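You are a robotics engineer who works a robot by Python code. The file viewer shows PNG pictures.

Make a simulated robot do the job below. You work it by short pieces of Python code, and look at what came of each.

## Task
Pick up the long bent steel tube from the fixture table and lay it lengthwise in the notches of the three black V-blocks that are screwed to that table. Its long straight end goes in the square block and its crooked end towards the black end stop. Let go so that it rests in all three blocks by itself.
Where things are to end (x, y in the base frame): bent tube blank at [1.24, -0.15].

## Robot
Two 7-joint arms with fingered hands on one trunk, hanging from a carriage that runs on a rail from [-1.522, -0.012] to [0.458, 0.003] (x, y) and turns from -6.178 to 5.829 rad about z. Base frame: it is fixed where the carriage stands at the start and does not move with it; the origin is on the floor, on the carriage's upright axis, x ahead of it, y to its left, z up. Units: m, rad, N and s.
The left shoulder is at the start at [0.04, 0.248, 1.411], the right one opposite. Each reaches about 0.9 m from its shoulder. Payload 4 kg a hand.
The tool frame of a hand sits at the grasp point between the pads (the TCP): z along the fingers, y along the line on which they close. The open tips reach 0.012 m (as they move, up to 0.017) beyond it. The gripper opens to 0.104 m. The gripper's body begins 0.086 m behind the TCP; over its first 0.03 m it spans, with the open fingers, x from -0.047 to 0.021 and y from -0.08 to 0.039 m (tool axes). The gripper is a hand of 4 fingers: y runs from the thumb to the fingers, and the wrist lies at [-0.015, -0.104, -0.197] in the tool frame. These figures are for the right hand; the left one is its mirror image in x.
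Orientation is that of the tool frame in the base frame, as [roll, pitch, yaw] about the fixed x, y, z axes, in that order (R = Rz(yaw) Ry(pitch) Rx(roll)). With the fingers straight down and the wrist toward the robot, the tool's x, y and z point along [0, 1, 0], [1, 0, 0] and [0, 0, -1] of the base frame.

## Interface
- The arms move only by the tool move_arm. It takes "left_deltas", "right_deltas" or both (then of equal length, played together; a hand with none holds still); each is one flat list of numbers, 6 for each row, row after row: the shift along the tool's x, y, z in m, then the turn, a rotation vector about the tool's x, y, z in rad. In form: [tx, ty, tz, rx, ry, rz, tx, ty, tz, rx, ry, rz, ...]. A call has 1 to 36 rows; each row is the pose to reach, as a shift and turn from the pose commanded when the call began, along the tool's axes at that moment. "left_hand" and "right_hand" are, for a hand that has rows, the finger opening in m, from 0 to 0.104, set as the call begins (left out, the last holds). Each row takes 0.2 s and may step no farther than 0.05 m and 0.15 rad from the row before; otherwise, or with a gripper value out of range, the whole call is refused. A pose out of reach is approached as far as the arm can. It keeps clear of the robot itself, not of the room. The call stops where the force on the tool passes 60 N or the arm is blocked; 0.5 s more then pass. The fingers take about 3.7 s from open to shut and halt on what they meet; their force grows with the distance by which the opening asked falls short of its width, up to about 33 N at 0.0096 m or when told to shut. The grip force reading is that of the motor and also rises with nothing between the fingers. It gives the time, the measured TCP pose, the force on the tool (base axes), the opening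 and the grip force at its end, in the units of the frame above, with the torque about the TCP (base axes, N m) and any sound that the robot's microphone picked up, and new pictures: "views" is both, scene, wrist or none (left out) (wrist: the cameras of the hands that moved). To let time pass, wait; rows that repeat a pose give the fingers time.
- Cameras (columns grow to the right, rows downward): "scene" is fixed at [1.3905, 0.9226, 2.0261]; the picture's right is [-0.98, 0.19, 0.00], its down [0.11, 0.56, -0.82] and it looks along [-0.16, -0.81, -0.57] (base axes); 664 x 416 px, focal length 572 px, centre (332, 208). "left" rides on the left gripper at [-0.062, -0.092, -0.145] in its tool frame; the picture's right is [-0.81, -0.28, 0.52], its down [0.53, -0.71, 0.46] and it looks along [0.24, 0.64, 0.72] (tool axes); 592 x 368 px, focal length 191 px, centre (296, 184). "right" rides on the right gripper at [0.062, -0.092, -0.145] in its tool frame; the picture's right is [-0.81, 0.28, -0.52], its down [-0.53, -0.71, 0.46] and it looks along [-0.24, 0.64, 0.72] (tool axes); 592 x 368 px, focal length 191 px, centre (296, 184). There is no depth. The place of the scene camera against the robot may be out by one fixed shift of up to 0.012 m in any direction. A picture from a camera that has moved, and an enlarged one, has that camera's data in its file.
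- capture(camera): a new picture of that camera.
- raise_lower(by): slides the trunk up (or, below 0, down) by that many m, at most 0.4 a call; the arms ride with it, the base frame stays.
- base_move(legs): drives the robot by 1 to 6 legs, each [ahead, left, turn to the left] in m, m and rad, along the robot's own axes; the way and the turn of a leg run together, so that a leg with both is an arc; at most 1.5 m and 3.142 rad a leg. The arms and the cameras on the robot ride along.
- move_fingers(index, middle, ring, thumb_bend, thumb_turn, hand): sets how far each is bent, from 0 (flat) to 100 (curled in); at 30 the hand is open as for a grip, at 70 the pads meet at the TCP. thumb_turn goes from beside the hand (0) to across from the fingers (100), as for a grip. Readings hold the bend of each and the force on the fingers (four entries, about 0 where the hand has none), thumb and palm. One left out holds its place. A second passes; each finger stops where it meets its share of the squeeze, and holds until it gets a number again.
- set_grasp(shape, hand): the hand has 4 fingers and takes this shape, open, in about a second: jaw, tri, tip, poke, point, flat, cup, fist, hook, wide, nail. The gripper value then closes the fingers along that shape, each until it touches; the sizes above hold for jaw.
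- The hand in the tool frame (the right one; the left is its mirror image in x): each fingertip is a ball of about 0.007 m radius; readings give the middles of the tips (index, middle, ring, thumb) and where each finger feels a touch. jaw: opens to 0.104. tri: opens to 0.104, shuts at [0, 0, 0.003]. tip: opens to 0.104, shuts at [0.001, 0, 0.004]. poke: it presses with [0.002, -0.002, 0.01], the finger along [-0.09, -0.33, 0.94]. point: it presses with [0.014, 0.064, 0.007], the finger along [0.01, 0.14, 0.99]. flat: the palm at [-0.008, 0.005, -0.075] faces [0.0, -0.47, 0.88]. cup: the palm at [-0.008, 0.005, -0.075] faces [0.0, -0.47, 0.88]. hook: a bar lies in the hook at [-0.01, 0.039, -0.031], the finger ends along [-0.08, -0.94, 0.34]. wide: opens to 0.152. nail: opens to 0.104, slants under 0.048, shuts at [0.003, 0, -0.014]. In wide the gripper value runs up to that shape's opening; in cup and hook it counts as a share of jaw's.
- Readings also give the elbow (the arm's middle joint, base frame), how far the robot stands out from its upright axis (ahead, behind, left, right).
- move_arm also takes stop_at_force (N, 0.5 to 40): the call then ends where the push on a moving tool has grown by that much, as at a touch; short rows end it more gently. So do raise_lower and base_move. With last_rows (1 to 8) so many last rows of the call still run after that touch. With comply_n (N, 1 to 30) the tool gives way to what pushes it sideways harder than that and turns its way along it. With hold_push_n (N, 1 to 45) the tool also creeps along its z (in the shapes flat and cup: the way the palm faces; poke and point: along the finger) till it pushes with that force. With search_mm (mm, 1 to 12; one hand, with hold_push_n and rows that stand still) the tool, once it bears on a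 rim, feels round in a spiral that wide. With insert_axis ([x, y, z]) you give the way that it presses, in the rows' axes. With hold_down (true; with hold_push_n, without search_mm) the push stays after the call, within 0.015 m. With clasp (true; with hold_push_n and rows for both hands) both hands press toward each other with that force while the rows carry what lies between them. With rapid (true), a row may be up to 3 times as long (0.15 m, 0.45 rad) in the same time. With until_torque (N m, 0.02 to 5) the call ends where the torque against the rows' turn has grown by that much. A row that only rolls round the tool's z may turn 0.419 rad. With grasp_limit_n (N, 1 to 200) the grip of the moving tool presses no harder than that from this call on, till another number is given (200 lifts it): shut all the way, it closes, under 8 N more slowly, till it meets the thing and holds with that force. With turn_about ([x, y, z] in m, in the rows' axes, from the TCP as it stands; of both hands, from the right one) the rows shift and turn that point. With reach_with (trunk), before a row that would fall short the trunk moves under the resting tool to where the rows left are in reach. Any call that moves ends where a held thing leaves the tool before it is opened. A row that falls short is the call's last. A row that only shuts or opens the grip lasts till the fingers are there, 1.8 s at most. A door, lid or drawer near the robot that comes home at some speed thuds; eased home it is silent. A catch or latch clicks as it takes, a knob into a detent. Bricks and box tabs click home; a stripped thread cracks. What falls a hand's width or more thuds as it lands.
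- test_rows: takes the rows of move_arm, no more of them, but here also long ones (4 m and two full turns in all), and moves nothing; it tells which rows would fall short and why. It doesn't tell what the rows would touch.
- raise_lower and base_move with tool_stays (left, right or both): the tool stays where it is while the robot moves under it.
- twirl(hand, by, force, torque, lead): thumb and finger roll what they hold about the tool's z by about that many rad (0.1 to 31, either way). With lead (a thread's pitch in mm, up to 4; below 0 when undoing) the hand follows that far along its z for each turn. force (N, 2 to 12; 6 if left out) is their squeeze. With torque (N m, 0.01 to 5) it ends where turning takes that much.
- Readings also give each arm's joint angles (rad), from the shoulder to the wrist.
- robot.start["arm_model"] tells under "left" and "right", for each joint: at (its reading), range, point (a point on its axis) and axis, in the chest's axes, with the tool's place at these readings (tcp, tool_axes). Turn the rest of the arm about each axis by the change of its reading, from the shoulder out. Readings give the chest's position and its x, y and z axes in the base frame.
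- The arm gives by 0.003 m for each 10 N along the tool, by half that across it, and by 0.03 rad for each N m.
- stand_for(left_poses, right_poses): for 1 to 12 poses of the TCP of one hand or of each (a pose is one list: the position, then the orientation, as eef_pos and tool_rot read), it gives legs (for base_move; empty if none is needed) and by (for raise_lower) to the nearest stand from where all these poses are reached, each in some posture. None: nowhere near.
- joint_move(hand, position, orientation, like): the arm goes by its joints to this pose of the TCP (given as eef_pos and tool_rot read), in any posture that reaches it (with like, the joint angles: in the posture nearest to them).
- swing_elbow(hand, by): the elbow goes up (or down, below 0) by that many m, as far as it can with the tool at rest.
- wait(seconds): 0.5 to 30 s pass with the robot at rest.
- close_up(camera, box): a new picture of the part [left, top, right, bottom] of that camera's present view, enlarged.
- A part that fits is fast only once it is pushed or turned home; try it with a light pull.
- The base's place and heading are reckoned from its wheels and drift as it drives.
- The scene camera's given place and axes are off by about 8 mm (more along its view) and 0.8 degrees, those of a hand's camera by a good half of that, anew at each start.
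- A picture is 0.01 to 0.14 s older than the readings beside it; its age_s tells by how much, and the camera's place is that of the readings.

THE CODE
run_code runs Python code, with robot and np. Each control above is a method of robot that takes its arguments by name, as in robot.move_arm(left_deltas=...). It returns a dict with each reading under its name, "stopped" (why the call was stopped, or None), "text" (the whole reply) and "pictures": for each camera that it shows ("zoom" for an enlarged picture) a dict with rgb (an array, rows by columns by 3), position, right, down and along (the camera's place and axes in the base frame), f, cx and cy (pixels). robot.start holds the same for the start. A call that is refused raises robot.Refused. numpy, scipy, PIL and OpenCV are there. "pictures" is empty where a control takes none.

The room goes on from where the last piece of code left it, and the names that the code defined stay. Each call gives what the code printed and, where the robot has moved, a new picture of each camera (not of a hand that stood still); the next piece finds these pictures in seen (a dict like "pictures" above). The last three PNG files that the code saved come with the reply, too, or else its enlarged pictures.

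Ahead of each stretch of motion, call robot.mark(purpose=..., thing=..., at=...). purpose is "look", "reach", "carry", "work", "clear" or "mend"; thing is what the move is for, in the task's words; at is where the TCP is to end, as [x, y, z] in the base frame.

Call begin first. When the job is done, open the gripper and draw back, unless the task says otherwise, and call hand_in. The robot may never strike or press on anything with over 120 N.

Request:
begin()

```text
The code runs in /workdir/runs/start0.
time_s: 0.0
left_eef_pos: [0.6007, 0.0187, 1.1551]
left_tool_rot: [3.141, 0.001, 1.57]
left_force: [1.3, 0.4, -0.3]
left_wrist_torque: [-0.02, -0.02, -0.04]
left_gripper_width: 0.1036
left_grip_force: 0.0
left_shape: jaw
left_bend: [30.0, 30.0, 30.0, 30.0, 97.0]
left_finger forces: [0.1, 0.0, 0.0, 0.0, 0.0, 0.0]
left_fingertips: [[-0.0066, 0.058, 0.0025], [0.011, 0.0592, 0.0045], [0.0275, 0.0605, -0.0001], [0.0002, -0.0594, 0.0018]]
left_joint angles: [0.735, 0.073, -0.674, 1.637, 0.113, -1.662, 0.679]
left_elbow: [0.2785, 0.2538, 1.186]
right_eef_pos: [0.45, -0.483, 1.1982]
right_tool_rot: [-3.14, -0.001, 1.571]
right_force: [0.4, -0.2, -0.7]
right_wrist_torque: [0.02, -0.02, 0.02]
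right_gripper_width: 0.1038
right_grip_force: 0.0
right_shape: jaw
right_bend: [30.0, 30.0, 30.0, 30.0, 97.0]
right_finger forces: [0.0, 0.0, 0.0, 0.2, 0.0, 0.1]
right_fingertips: [[0.006, 0.0574, 0.0034], [-0.0112, 0.0587, 0.0036], [-0.0284, 0.0584, -0.0007], [0.0003, -0.0585, 0.0019]]
right_joint angles: [-0.208, 2.557, -0.541, 2.086, 0.846, 0.103, 1.527]
right_elbow: [0.1219, -0.4388, 1.6606]
trunk travel left (down, up): [-0.533, 0.23]
robot x, y, heading: [-0.0014, 0.0007, -0.0]
stands out: [0.677, 0.094, 0.321, 0.54]
chest position: [0.0004, 0.0008, 1.4102]
chest axes: [[1.0, 0.0, 0.0], [0.0, 1.0, 0.0], [0.0, 0.0, 1.0]]
at 0 s; pictures: scene, right, left
```

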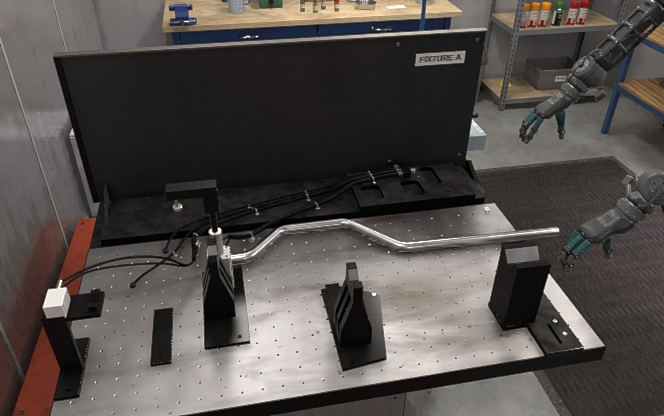

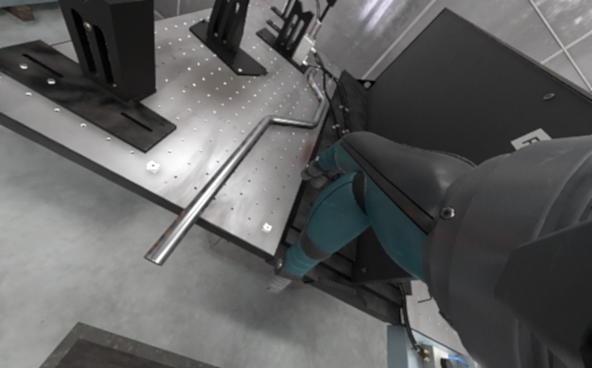

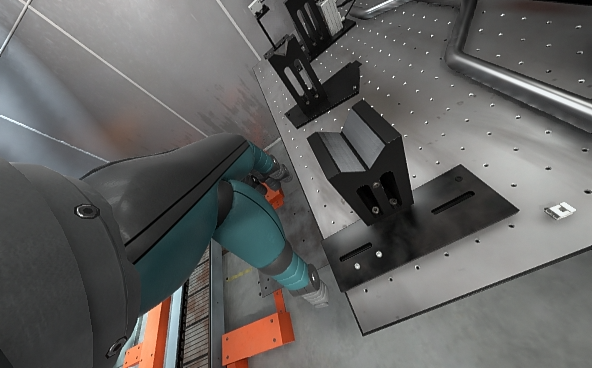

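```python
import numpy as np
from PIL import Image
S=robot.start
print(S.keys())
for k,p in S['pictures'].items():
    print(k,{a:(b if a!='rgb' else b.shape) for a,b in p.items()})
print(S['arm_model'])
z1=robot.close_up(camera='scene',box=[20,160,260,400])
z2=robot.close_up(camera='scene',box=[200,180,440,390])
z3=robot.close_up(camera='scene',box=[400,170,640,380])
for z in (z1,z2,z3):
    for k,p in z['pictures'].items():
        print(k,{a:(b if a!='rgb' else b.shape) for a,b in p.items()})
```

```text
dict_keys(['stopped', 'text', 'time_s', 'left_eef_pos', 'left_tool_rot', 'left_force', 'left_wrist_torque', 'left_gripper_width', 'left_grip_force', 'left_shape', 'left_bend', 'left_finger forces', 'left_fingertips', 'left_joint angles', 'left_elbow', 'right_eef_pos', 'right_tool_rot', 'right_force', 'right_wrist_torque', 'right_gripper_width', 'right_grip_force', 'right_shape', 'right_bend', 'right_finger forces', 'right_fingertips', 'right_joint angles', 'right_elbow', 'trunk travel left (down, up)', 'robot x, y, heading', 'stands out', 'chest position', 'chest axes', 'pictures', 'arm_model'])
scene {'position': array([1.3905, 0.9226, 2.0261]), 'right': array([-0.9809,  0.1945,  0.    ]), 'down': array([ 0.1105,  0.5571, -0.8231]), 'along': array([-0.1601, -0.8074, -0.5679]), 'f': 571.5, 'cx': 332.0, 'cy': 208.0, 'age_s': 0.043, 'rgb': (416, 664, 3)}
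right {'position': array([ 0.3578, -0.4195,  1.3448]), 'right': array([ 0.2752, -0.8104,  0.5172]), 'down': array([-0.7136, -0.5326, -0.455 ]), 'along': array([ 0.6442, -0.2439, -0.7249]), 'f': 191.3, 'cx': 296.0, 'cy': 184.0, 'age_s': 0.02, 'rgb': (368, 592, 3)}
left {'position': array([ 0.5096, -0.044 ,  1.3003]), 'right': array([-0.276 , -0.8112, -0.5155]), 'down': array([-0.7136,  0.5323, -0.4556]), 'along': array([ 0.6439,  0.242 , -0.7258]), 'f': 191.3, 'cx': 296.0, 'cy': 184.0, 'age_s': 0.023, 'rgb': (368, 592, 3)}
{'left': {'at': [0.73478, 0.0733, -0.6737, 1.63712, 0.1131, -1.66086, 0.67928], 'range': [[-1.15192, 2.96706], [-0.40143, 2.56563], [-2.56563, 2.56563], [0.03491, 2.51327], [-2.86234, 2.86234], [-2.00713, 2.00713], [-3.00197, 3.00197]], 'point': [[0.04, 0.1765, 0.0], [0.04, 0.2483, 0.0], [0.1051, 0.2554, -0.072], [0.2757, 0.2529, -0.225], [0.361, 0.1835, -0.1862], [0.4961, 0.0339, -0.0577], [0.5291, 0.034, -0.1016]], 'axis': [[0.0, -1.0, 0.0], [0.742, 0.0, 0.6704], [-0.6686, -0.0733, 0.74], [-0.4246, -0.7794, -0.4607], [-0.5649, 0.6257, -0.5379], [-0.5017, -0.778, -0.3781], [-0.6016, -0.0002, 0.7988]], 'slides': [False, False, False, False, False, False, False], 'tcp': [0.6005, 0.019, -0.2549], 'tool_axes': [[-0.0002, 1.0, 0.0001], [1.0, 0.0002, -0.0002], [-0.0002, 0.0001, -1.0]]}, 'right': {'at': [-0.207, 2.55726, -0.5407, 2.08567, 0.84614, 0.10228, 1.52699], 'range': [[-1.15192, 2.96706], [-0.40143, 2.56563], [-2.56563, 2.56563], [0.03491, 2.51327], [-2.86234, 2.86234], [-2.00713, 2.00713], [-3.00197, 3.00197]], 'point': [[0.04, -0.1765, 0.0], [0.04, -0.2483, 0.0], [0.0567, -0.302, 0.0795], [0.1196, -0.4405, 0.2509], [0.203, -0.4732, 0.1762], [0.3452, -0.4976, -0.0144], [0.3783, -0.4976, -0.0583]], 'axis': [[0.0, -1.0, 0.0], [-0.9786, 0.0, 0.2055], [0.1714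, -0.5517, 0.8162], [0.6009, 0.7151, 0.3571], [0.5951, -0.1019, -0.7972], [0.7979, -0.0438, 0.6012], [0.6018, 0.0, -0.7987]], 'slides': [False, False, False, False, False, False, False], 'tcp': [0.4497, -0.4826, -0.2116], 'tool_axes': [[0.0001, 1.0, 0.0], [1.0, -0.0001, 0.0], [0.0, 0.0, -1.0]]}}
zoom {'position': array([1.3905, 0.9226, 2.0261]), 'right': array([-0.9809,  0.1945,  0.    ]), 'down': array([ 0.1105,  0.5571, -0.8231]), 'along': array([-0.1601, -0.8074, -0.5679]), 'f': 990.6, 'cx': 575.5, 'cy': 83.2, 'age_s': 0.043, 'rgb': (416, 664, 3)}
zoom {'position': array([1.3905, 0.9226, 2.0261]), 'right': array([-0.9809,  0.1945,  0.    ]), 'down': array([ 0.1105,  0.5571, -0.8231]), 'along': array([-0.1601, -0.8074, -0.5679]), 'f': 1132.1, 'cx': 355.8, 'cy': 55.5, 'age_s': 0.043, 'rgb': (416, 664, 3)}
zoom {'position': array([1.3905, 0.9226, 2.0261]), 'right': array([-0.9809,  0.1945,  0.    ]), 'down': array([ 0.1105,  0.5571, -0.8231]), 'along': array([-0.1601, -0.8074, -0.5679]), 'f': 1132.1, 'cx': 6.3, 'cy': 75.3, 'age_s': 0.043, 'rgb': (416, 664, 3)}
at 0 s; pictures: 002_zoom.png, 003_zoom.png, 004_zoom.png
```

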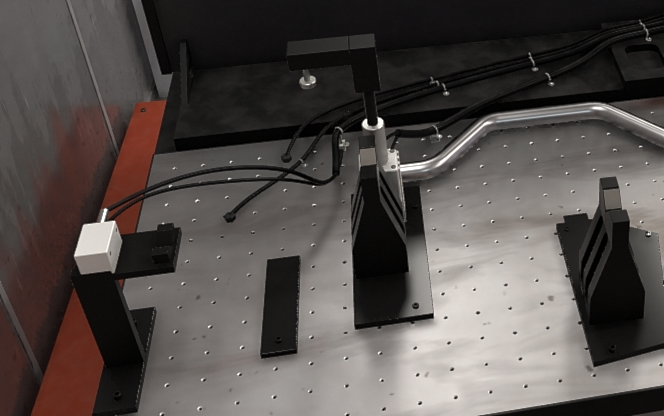

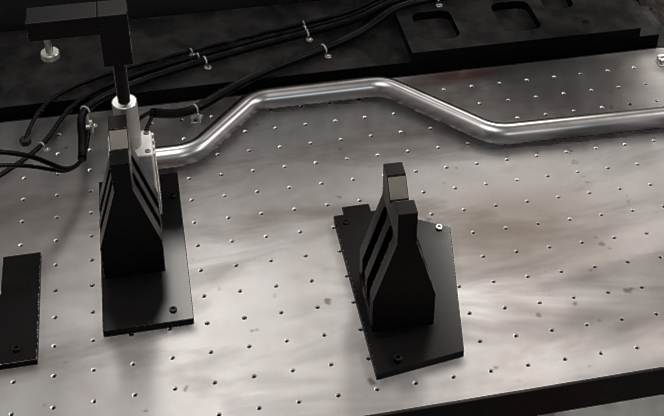

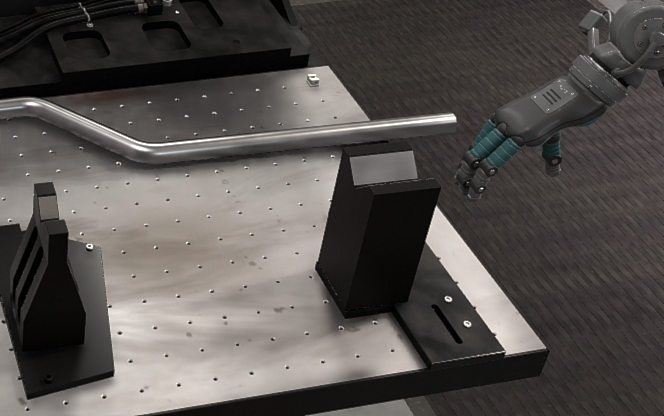

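```python
import cv2, os
print(os.getcwd(), os.listdir('.'))
def ray(p,u,v):
    d=p['along']+p['right']*(u-p['cx'])/p['f']+p['down']*(v-p['cy'])/p['f']
    return np.array(p['position']),d/np.linalg.norm(d)
def onz(p,u,v,z):
    o,d=ray(p,u,v); return o+d*(z-o[2])/d[2]
def proj(p,X):
    X=np.asarray(X,float)-p['position']
    z=X@p['along']
    return np.stack([p['cx']+p['f']*(X@p['right'])/z,p['cy']+p['f']*(X@p['down'])/z],-1)
def tri(*obs):
    A=np.zeros((3,3));b=np.zeros(3);rs=[]
    for p,u,v in obs:
        o,d=ray(p,u,v);M=np.eye(3)-np.outer(d,d);A+=M;b+=M@o;rs.append((o,M))
    X=np.linalg.solve(A,b)
    return X,[float(np.linalg.norm(M@(X-o))) for o,M in rs]
def zoom(cam,box):
    return robot.close_up(camera=cam,box=box)['pictures']['zoom']
P0=S['pictures']
zl1=zoom('left',[280,80,440,240])
zl2=zoom('left',[230,0,410,130])
zr1=zoom('right',[180,0,380,140])
for z in (zl1,zl2,zr1): print(z['f'],z['cx'],z['cy'],z['rgb'].shape)
```

```text
/workdir/runs/start0 ['now.json', '.link', '.new', '.mark', '.shown', 'printed.txt', 'pics']
440.0 148.8 239.2 (368, 592, 3)
541.6 228.1 520.9 (368, 592, 3)
502.9 338.1 483.7 (368, 592, 3)
at 0 s; pictures: 005_zoom.png, 006_zoom.png, 007_zoom.png
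```

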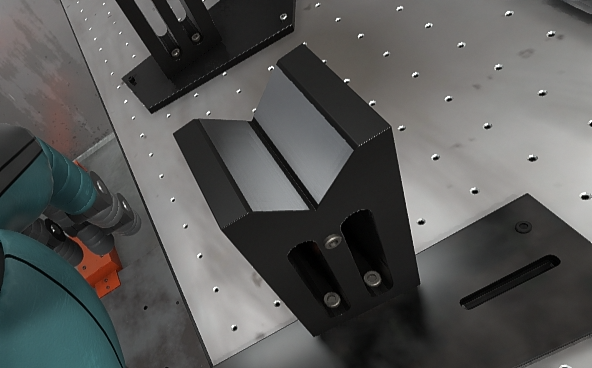

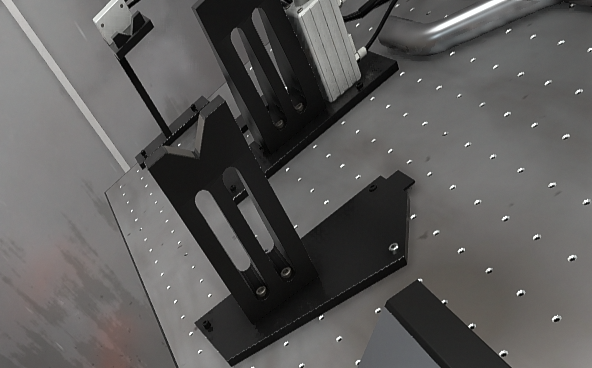

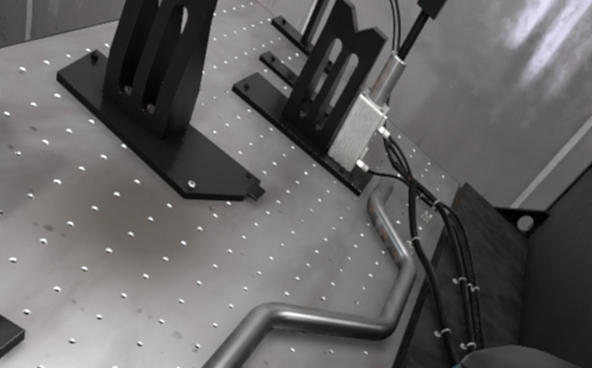

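```python
def mosaic(cam,base,n=4):
    H,W=base['rgb'].shape[:2]
    out=np.zeros((H*n,W*n,3),np.uint8)
    for i in range(n):
        for j in range(n):
            z=zoom(cam,[W*j/n,H*i/n,W*(j+1)/n,H*(i+1)/n])
            out[i*H:(i+1)*H,j*W:(j+1)*W]=z['rgb']
            if i==0 and j==0: m=dict(z)
    m['rgb']=out
    return m
M0={c:mosaic(c,P0[c]) for c in ('scene','left','right')}
for c in M0: print(c,M0[c]['f'],M0[c]['cx'],M0[c]['cy'],M0[c]['position'])
def crop(p,box,name,s=2,step=50,gamma=0.7,pts=None,lines=None):
    l,t,r,b=box
    im=p['rgb'][t:b,l:r].astype(float)/255
    im=(im**gamma*255).astype(np.uint8)
    im=cv2.resize(im,None,fx=s,fy=s,interpolation=cv2.INTER_CUBIC).copy()
    for x in range((l//step+1)*step,r,step):
        cv2.line(im,(int((x-l)*s),0),(int((x-l)*s),8),(255,255,0),1);cv2.putText(im,str(x),(int((x-l)*s)-14,20),cv2.FONT_HERSHEY_SIMPLEX,0.38,(255,255,0),1)
    for y in range((t//step+1)*step,b,step):
        cv2.line(im,(0,int((y-t)*s)),(8,int((y-t)*s)),(255,255,0),1);cv2.putText(im,str(y),(10,int((y-t)*s)+4),cv2.FONT_HERSHEY_SIMPLEX,0.38,(255,255,0),1)
    if pts is not None:
        for u,v in pts:
            cv2.circle(im,(int(round((u-l)*s)),int(round((v-t)*s))),2,(255,0,0),-1)
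    if lines is not None:
        for L in lines:
            q=np.round((np.array(L)-[l,t])*s).astype(np.int32)
            cv2.polylines(im,[q],False,(0,255,0),1)
    Image.fromarray(im).save(name)
crop(M0['scene'],[700,650,1400,1450],'a.png',s=1.5)
crop(M0['scene'],[1200,800,2400,1500],'b.png',s=1.2,step=100)
crop(M0['scene'],[100,950,800,1650],'c.png',s=1.5)
```

```text
scene 2285.9 1328.0 832.0 [1.3905 0.9226 2.0261]
left 765.2 1184.0 736.0 [ 0.5096 -0.044   1.3003]
right 765.2 1184.0 736.0 [ 0.3578 -0.4195  1.3448]
at 0 s; pictures: a.png, b.png, c.png
```

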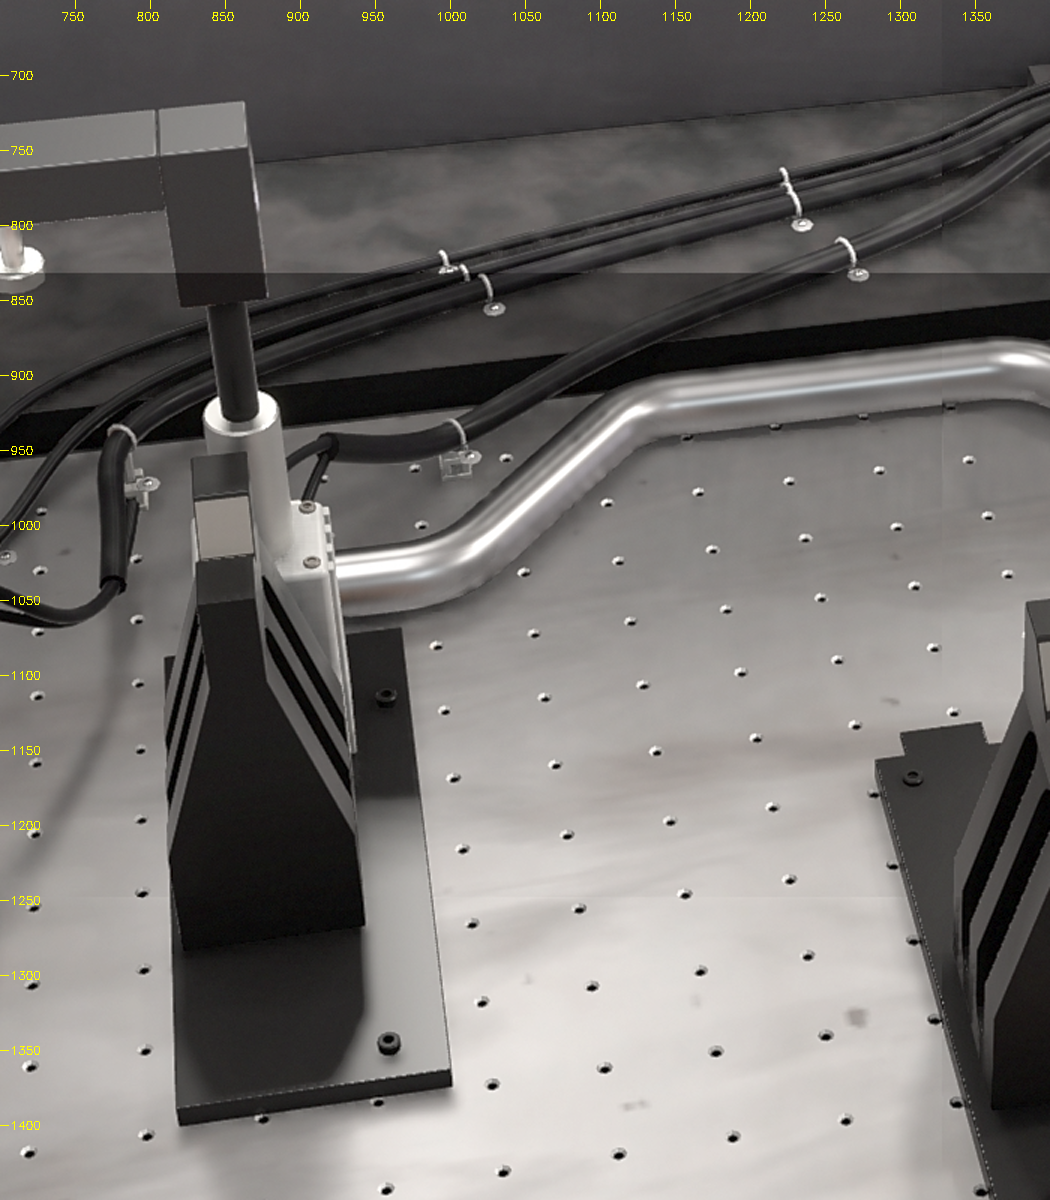

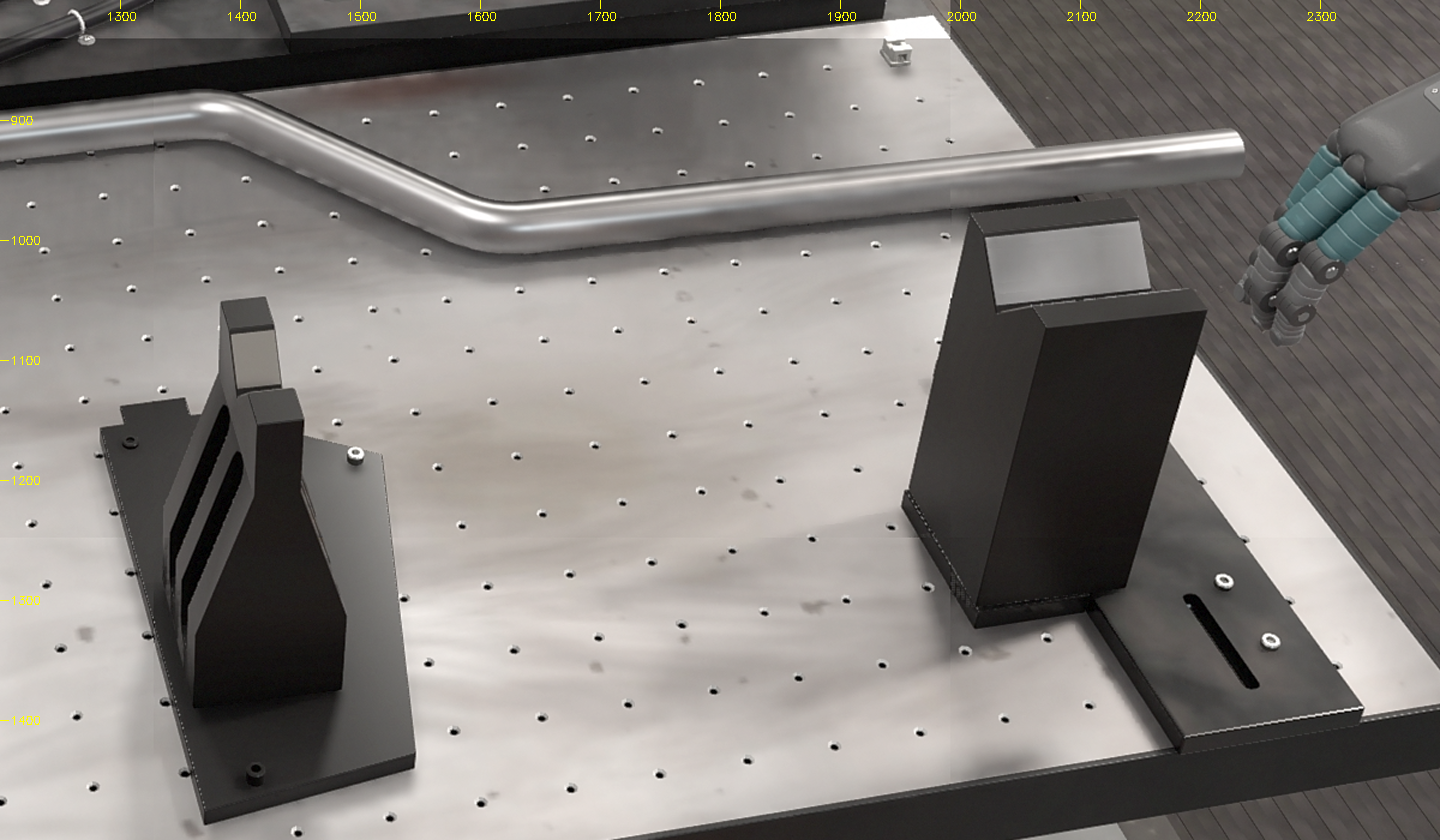

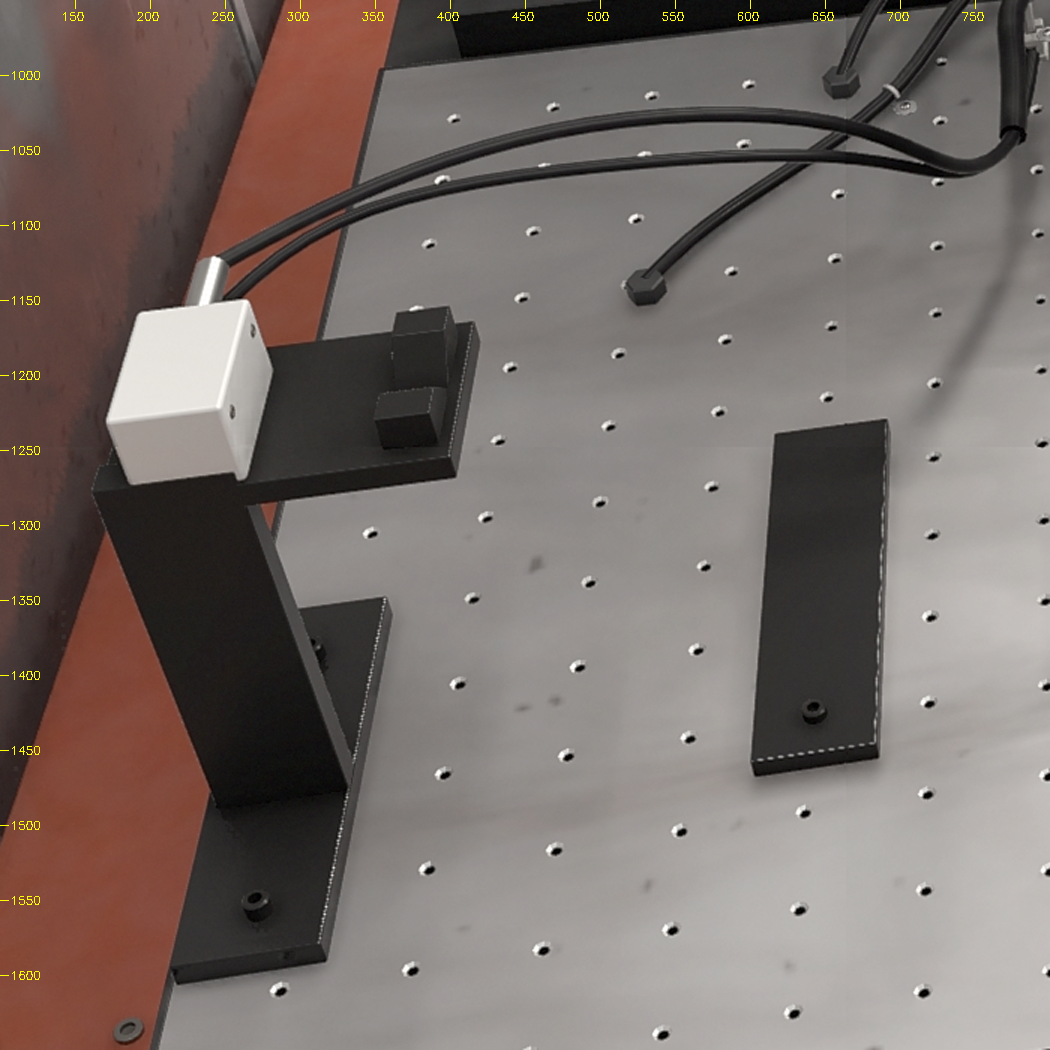

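```python
crop(M0['left'],[950,0,1750,600],'a.png',s=1.6)
crop(M0['left'],[1150,350,2368,1400],'b.png',s=1.1,step=100)
crop(M0['right'],[0,0,1450,1150],'c.png',s=1.0,step=100)
```

```text
at 0 s; pictures: a.png, b.png, c.png
```

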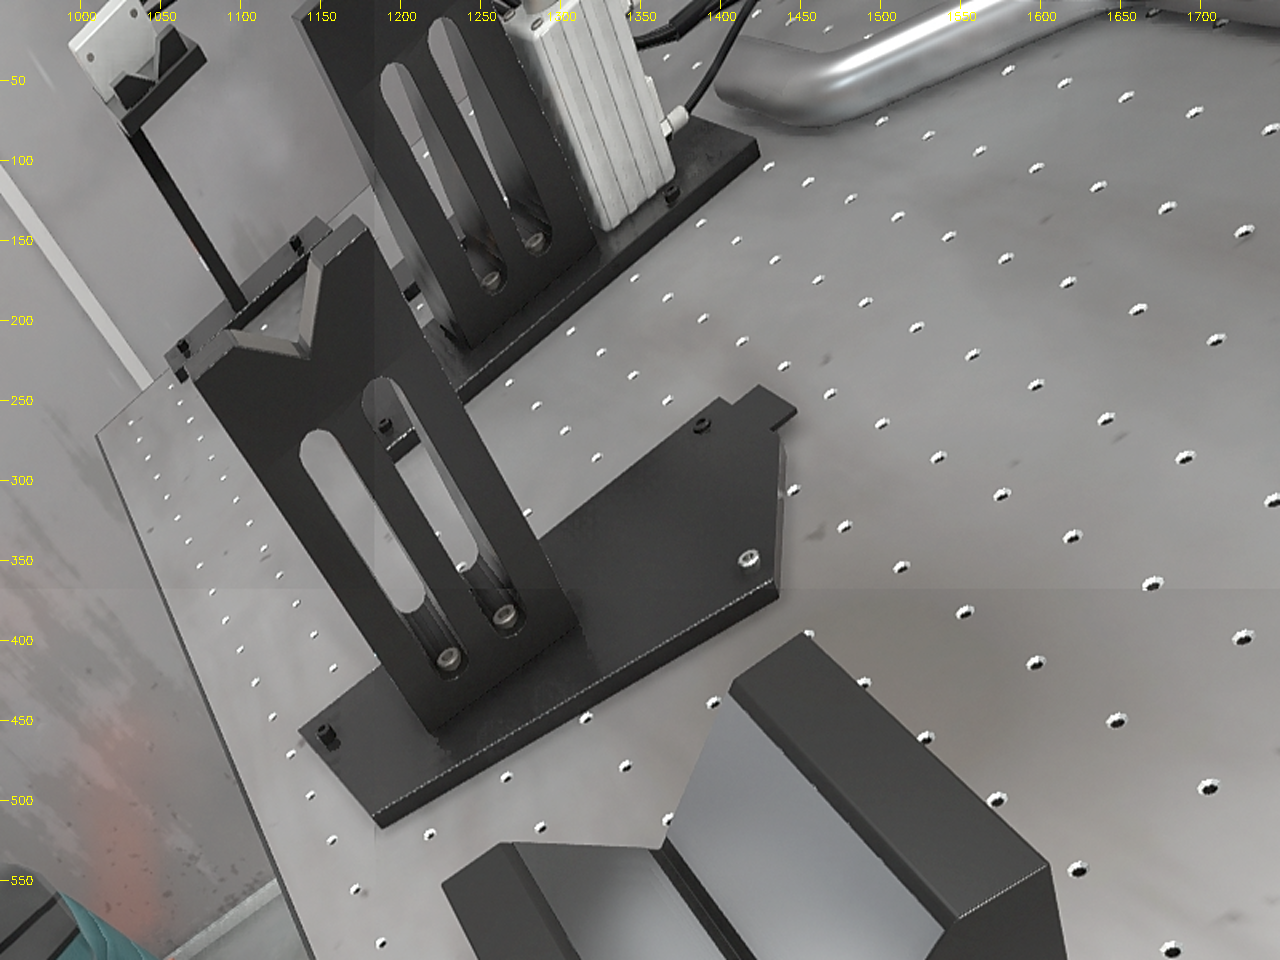

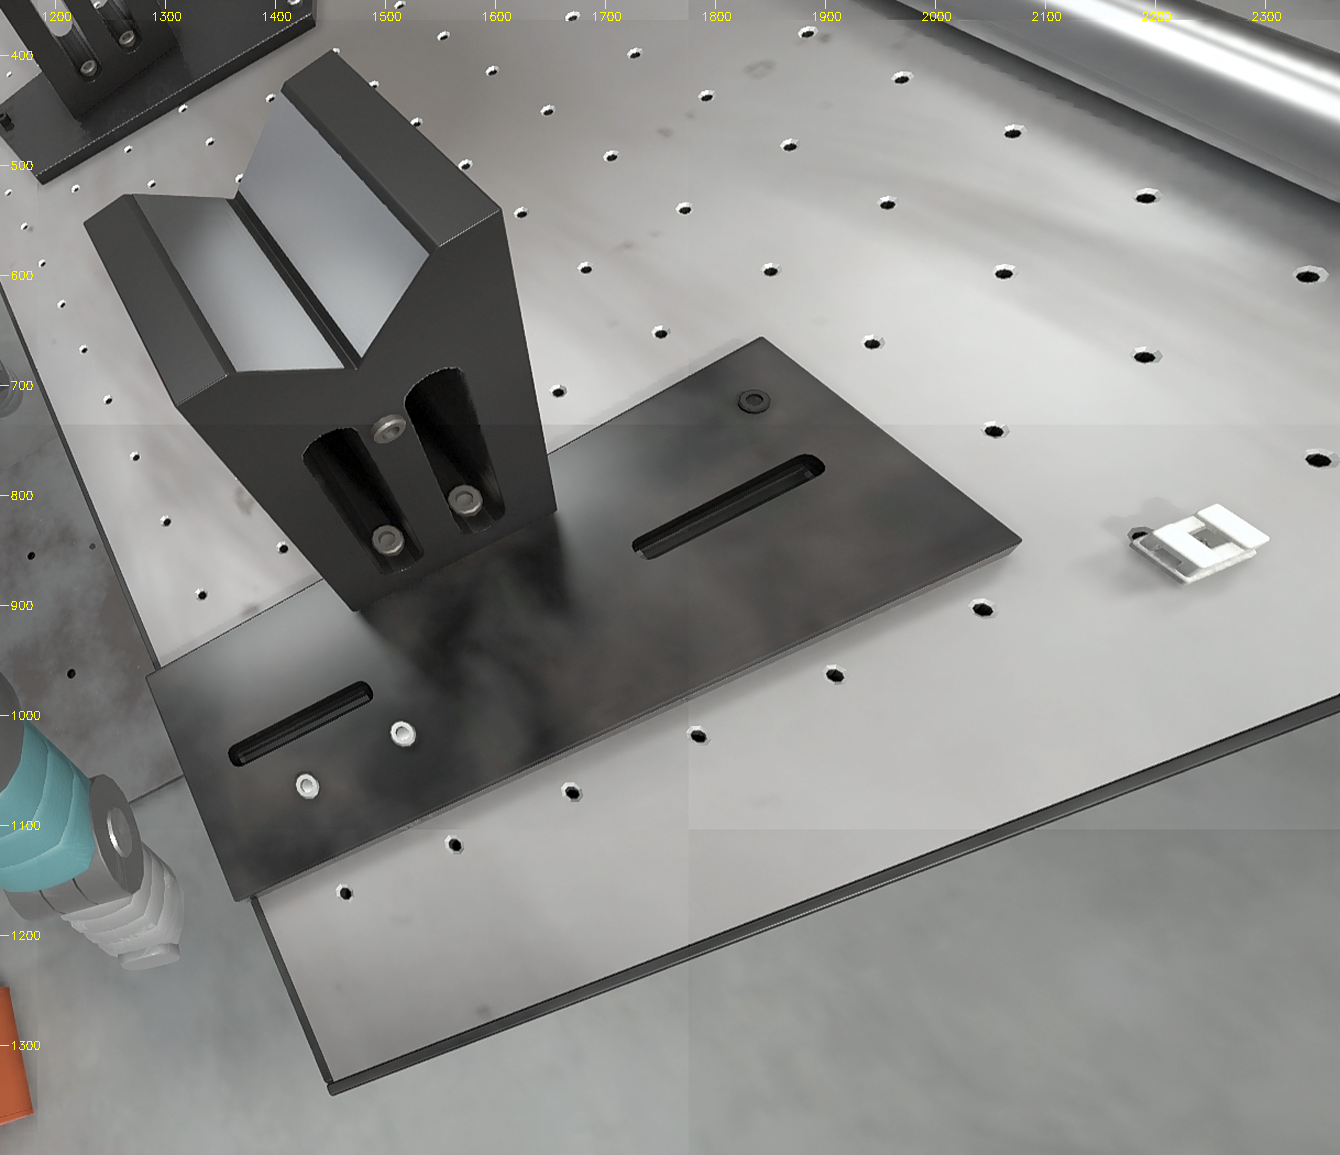

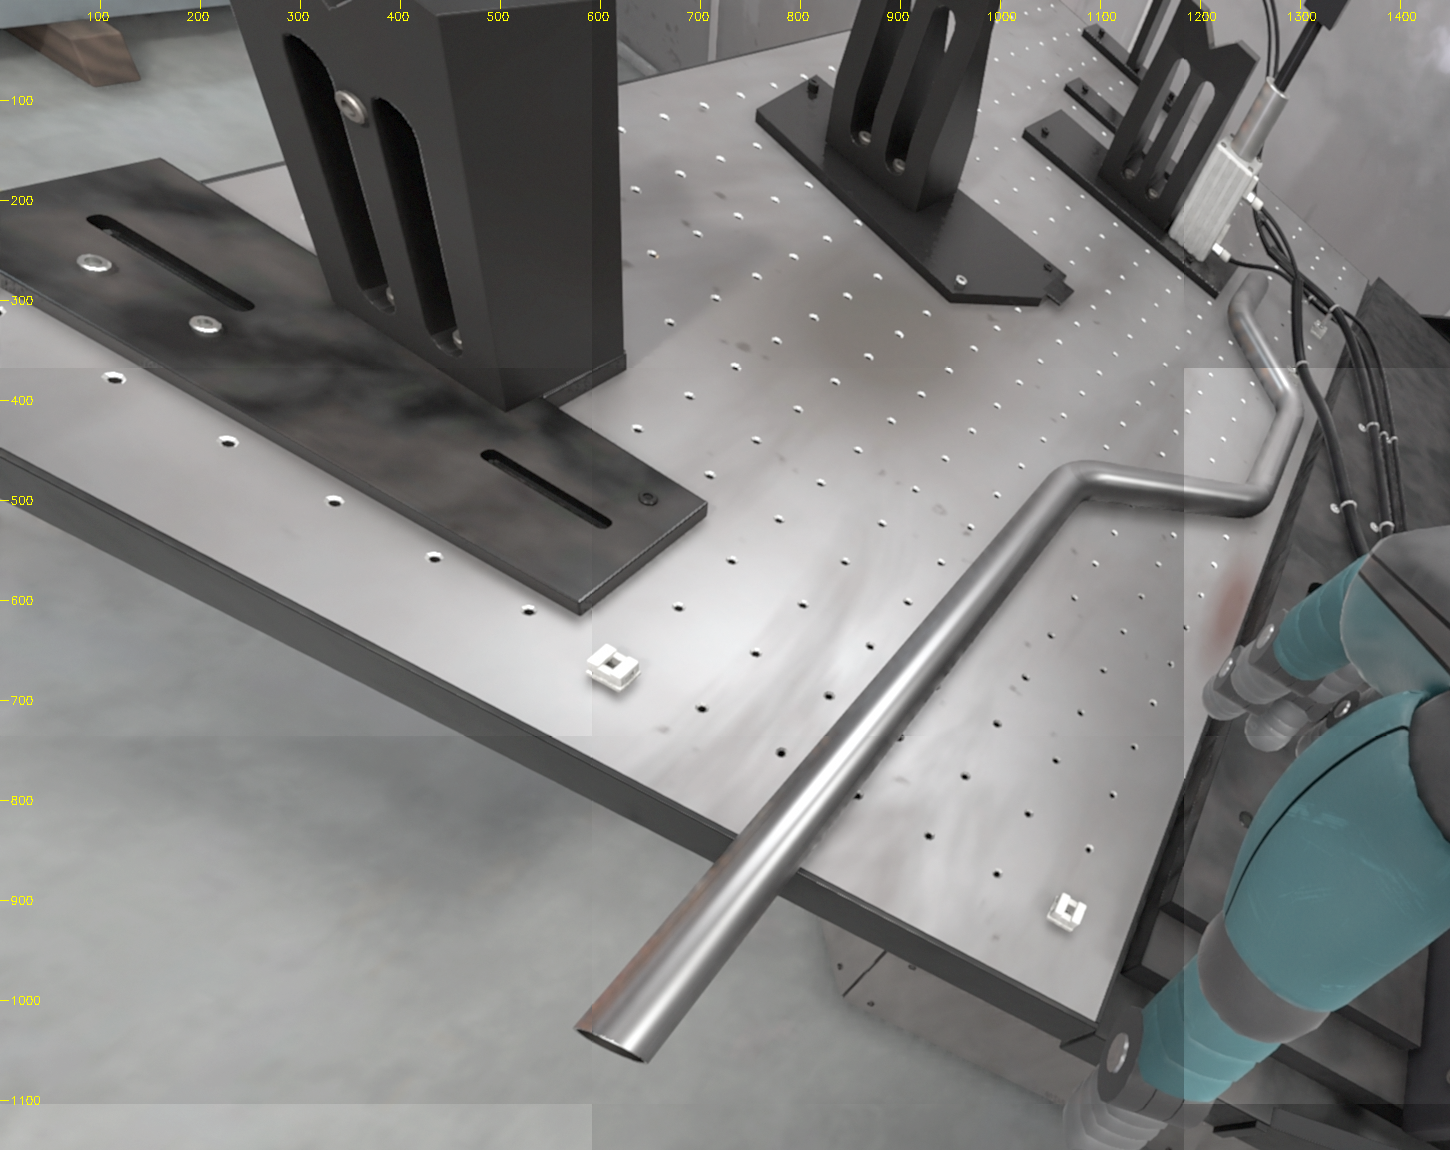

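```python
from scipy.spatial.transform import Rotation as Rot
from scipy.optimize import least_squares
F={
'sA':{'scene':(2258.3,1333.3),'left':(1429.1,1063.6),'right':(94,262)},
'sB':{'scene':(2220,1283.3),'left':(1515.5,1016.4),'right':(205,323)},
'sM':{'scene':(1496.7,1178.3),'left':(1418.1,348.1),'right':(961,279)},
'bM+':{'scene':(1413.3,1440.8),'left':(1152.5,456.3),'right':(813,86)},
'bM-':{'scene':(1308.3,1167.5),'left':(1388.8,265),'right':(1048,267)},
'b3+':{'scene':(959.3,1343.3),'left':(1190.6,264.4),'right':(1045,130)},
'b3-':{'scene':(957.3,1113.3),'left':(1370,118.8),'right':(1189,259)},
'q+-':{'scene':(2010,977.5),'left':(1450.9,397.3)},
'q--':{'scene':(2136.7,965.8),'left':(1605.5,539.1)},
'q++':{'scene':(2070.8,1072.5),'left':(1226.4,552.7)},
'q-+':{'scene':(2205,1057.5),'left':(1310.9,718.2)},
'p-+':{'scene':(2335,1390),'left':(1363.6,1168.2)},
'p++':{'scene':(2186.7,1414.2),'left':(1282.7,965.5),'right':(161,158)},
'p--':{'left':(2078.2,840.9),'right':(581,603)},
'p+-':{'left':(1842.7,656.4),'right':(707,502)},
't--':{'scene':(1979,813),'right':(1096,1021)},
}
for k,o in F.items():
    X,r=tri(*[(M0[c],*uv) for c,uv in o.items()])
    print(k,X.round(4),np.round(r,4))
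def corr(p,x):
    q=dict(p);R=Rot.from_rotvec(x[3:6]).as_matrix()
    A=np.stack([p['right'],p['down'],p['along']],1);U,_,Vt=np.linalg.svd(A);A=R@U@Vt
    q['right'],q['down'],q['along']=A.T
    q['position']=np.array(p['position'])+x[:3]
    return q
cams=['scene','left','right'];keys=list(F)
sig={'scene':[.009]*3+[.009]*3,'left':[.004]*3+[.006]*3,'right':[.004]*3+[.006]*3}
X0=np.array([tri(*[(M0[c],*uv) for c,uv in F[k].items()])[0] for k in keys])
def res(x):
    C={c:corr(M0[c],x[6*i:6*i+6]) for i,c in enumerate(cams)}
    r=[x[6*i:6*i+6]/sig[c] for i,c in enumerate(cams)]
    X=x[18:].reshape(-1,3)
    for k,Xk in zip(keys,X):
        for c,uv in F[k].items(): r.append((proj(C[c],Xk)-uv)/1.5)
    return np.concatenate(r)
sol=least_squares(res,np.r_[np.zeros(18),X0.ravel()])
print(sol.cost,sol.x[:18].reshape(3,6).round(4))
for k,Xk in zip(keys,sol.x[18:].reshape(-1,3)): print(k,Xk.round(4))
C={c:corr(M0[c],sol.x[6*i:6*i+6]) for i,c in enumerate(cams)}
```

```text
sA [0.6015 0.0275 0.9213] [0.0009 0.0049 0.0057]
sB [ 0.6034 -0.0171  0.9218] [0.0007 0.0051 0.0057]
sM [ 1.0463 -0.2044  0.9232] [0.0014 0.0025 0.0017]
bM+ [1.1558 0.0111 0.9229] [0.0016 0.0026 0.001 ]
bM- [ 1.1721 -0.2424  0.92  ] [0.0024 0.0023 0.0017]
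b3+ [ 1.4229 -0.1224  0.923 ] [0.0022 0.0021 0.0017]
b3- [ 1.4097 -0.3427  0.9238] [0.0029 0.0018 0.0032]
q+- [ 0.7378 -0.1191  1.117 ] [0.0032 0.0032]
q-- [ 0.6511 -0.117   1.1159] [0.0025 0.0025]
q++ [ 0.7408 -0.0264  1.1164] [0.0031 0.0031]
q-+ [ 0.6531 -0.0242  1.1164] [0.0029 0.0029]
p-+ [0.5724 0.0775 0.9155] [0.0019 0.0019]
p++ [0.6773 0.0771 0.9168] [0.0008 0.0049 0.0056]
p-- [ 0.576  -0.2208  0.9175] [0.0052 0.0052]
p+- [ 0.6772 -0.2202  0.9186] [0.004 0.004]
t-- [ 0.5158 -0.5787  0.912 ] [0.0009 0.0009]
5.504199891932081 [[-0.0017  0.0004 -0.006   0.0007 -0.0015  0.0005]
 [ 0.0065 -0.0002 -0.0009  0.0046 -0.0005  0.0028]
 [-0.0061  0.0001  0.0021 -0.0004 -0.0007  0.0013]]
sA [0.6039 0.0319 0.9177]
sB [ 0.6061 -0.013   0.9178]
sM [ 1.0491 -0.2     0.9216]
bM+ [1.1578 0.0156 0.9225]
bM- [ 1.1746 -0.238   0.9188]
b3+ [ 1.4241 -0.1176  0.9229]
b3- [ 1.4115 -0.3383  0.9229]
q+- [ 0.7419 -0.115   1.1155]
q-- [ 0.656  -0.1135  1.1145]
q++ [ 0.7454 -0.0228  1.1148]
q-+ [ 0.6585 -0.0209  1.1142]
p-+ [0.5778 0.0812 0.9128]
p++ [0.68   0.0817 0.9141]
p-- [ 0.579  -0.2182  0.9122]
p+- [ 0.6812 -0.2171  0.9144]
t-- [ 0.5145 -0.5827  0.9009]
at 0 s; pictures: none, as the robot has not moved
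```

```python
def ortho(p,z,xr=(0.3,2.0),yr=(-0.8,0.2),res=0.00125):
    xs=np.arange(xr[0],xr[1],res);ys=np.arange(yr[1],yr[0],-res)
    Xg,Yg=np.meshgrid(xs,ys);Pt=np.stack([Xg,Yg,np.full_like(Xg,z)],-1)
    uv=proj(p,Pt).astype(np.float32)-0.5
    bad=((Pt-p['position'])@p['along'])<0.02
    uv[bad]=-10
    im=cv2.remap(p['rgb'],uv[...,0],uv[...,1],cv2.INTER_LINEAR)
    return im,xs,ys
def ortho_save(p,z,name,xr=(0.3,2.0),yr=(-0.8,0.2),res=0.00125,lines=None,gamma=0.7):
    im,xs,ys=ortho(p,z,xr,yr,res);im=((im/255.)**gamma*255).astype(np.uint8).copy()
    for x in np.arange(np.ceil(xr[0]*10)/10,xr[1],0.1):
        u=int((x-xr[0])/res);cv2.line(im,(u,0),(u,10),(255,255,0),1);cv2.putText(im,'%.1f'%x,(u-10,22),0,0.4,(255,255,0),1)
    for y in np.arange(np.ceil(yr[0]*10)/10,yr[1],0.1):
        v=int((yr[1]-y)/res);cv2.line(im,(0,v),(10,v),(255,255,0),1);cv2.putText(im,'%.1f'%y,(12,v+4),0,0.4,(255,255,0),1)
    if lines is not None:
        for L in lines:
            L=np.array(L);q=np.round(np.stack([(L[:,0]-xr[0])/res,(yr[1]-L[:,1])/res],1)).astype(np.int32)
            cv2.polylines(im,[q],False,(0,255,0),1)
    Image.fromarray(im).save(name)
ortho_save(C['scene'],0.902,'a.png');ortho_save(C['left'],0.902,'b.png');ortho_save(C['right'],0.902,'c.png')
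```

```text
at 0 s; pictures: a.png, b.png, c.png
```

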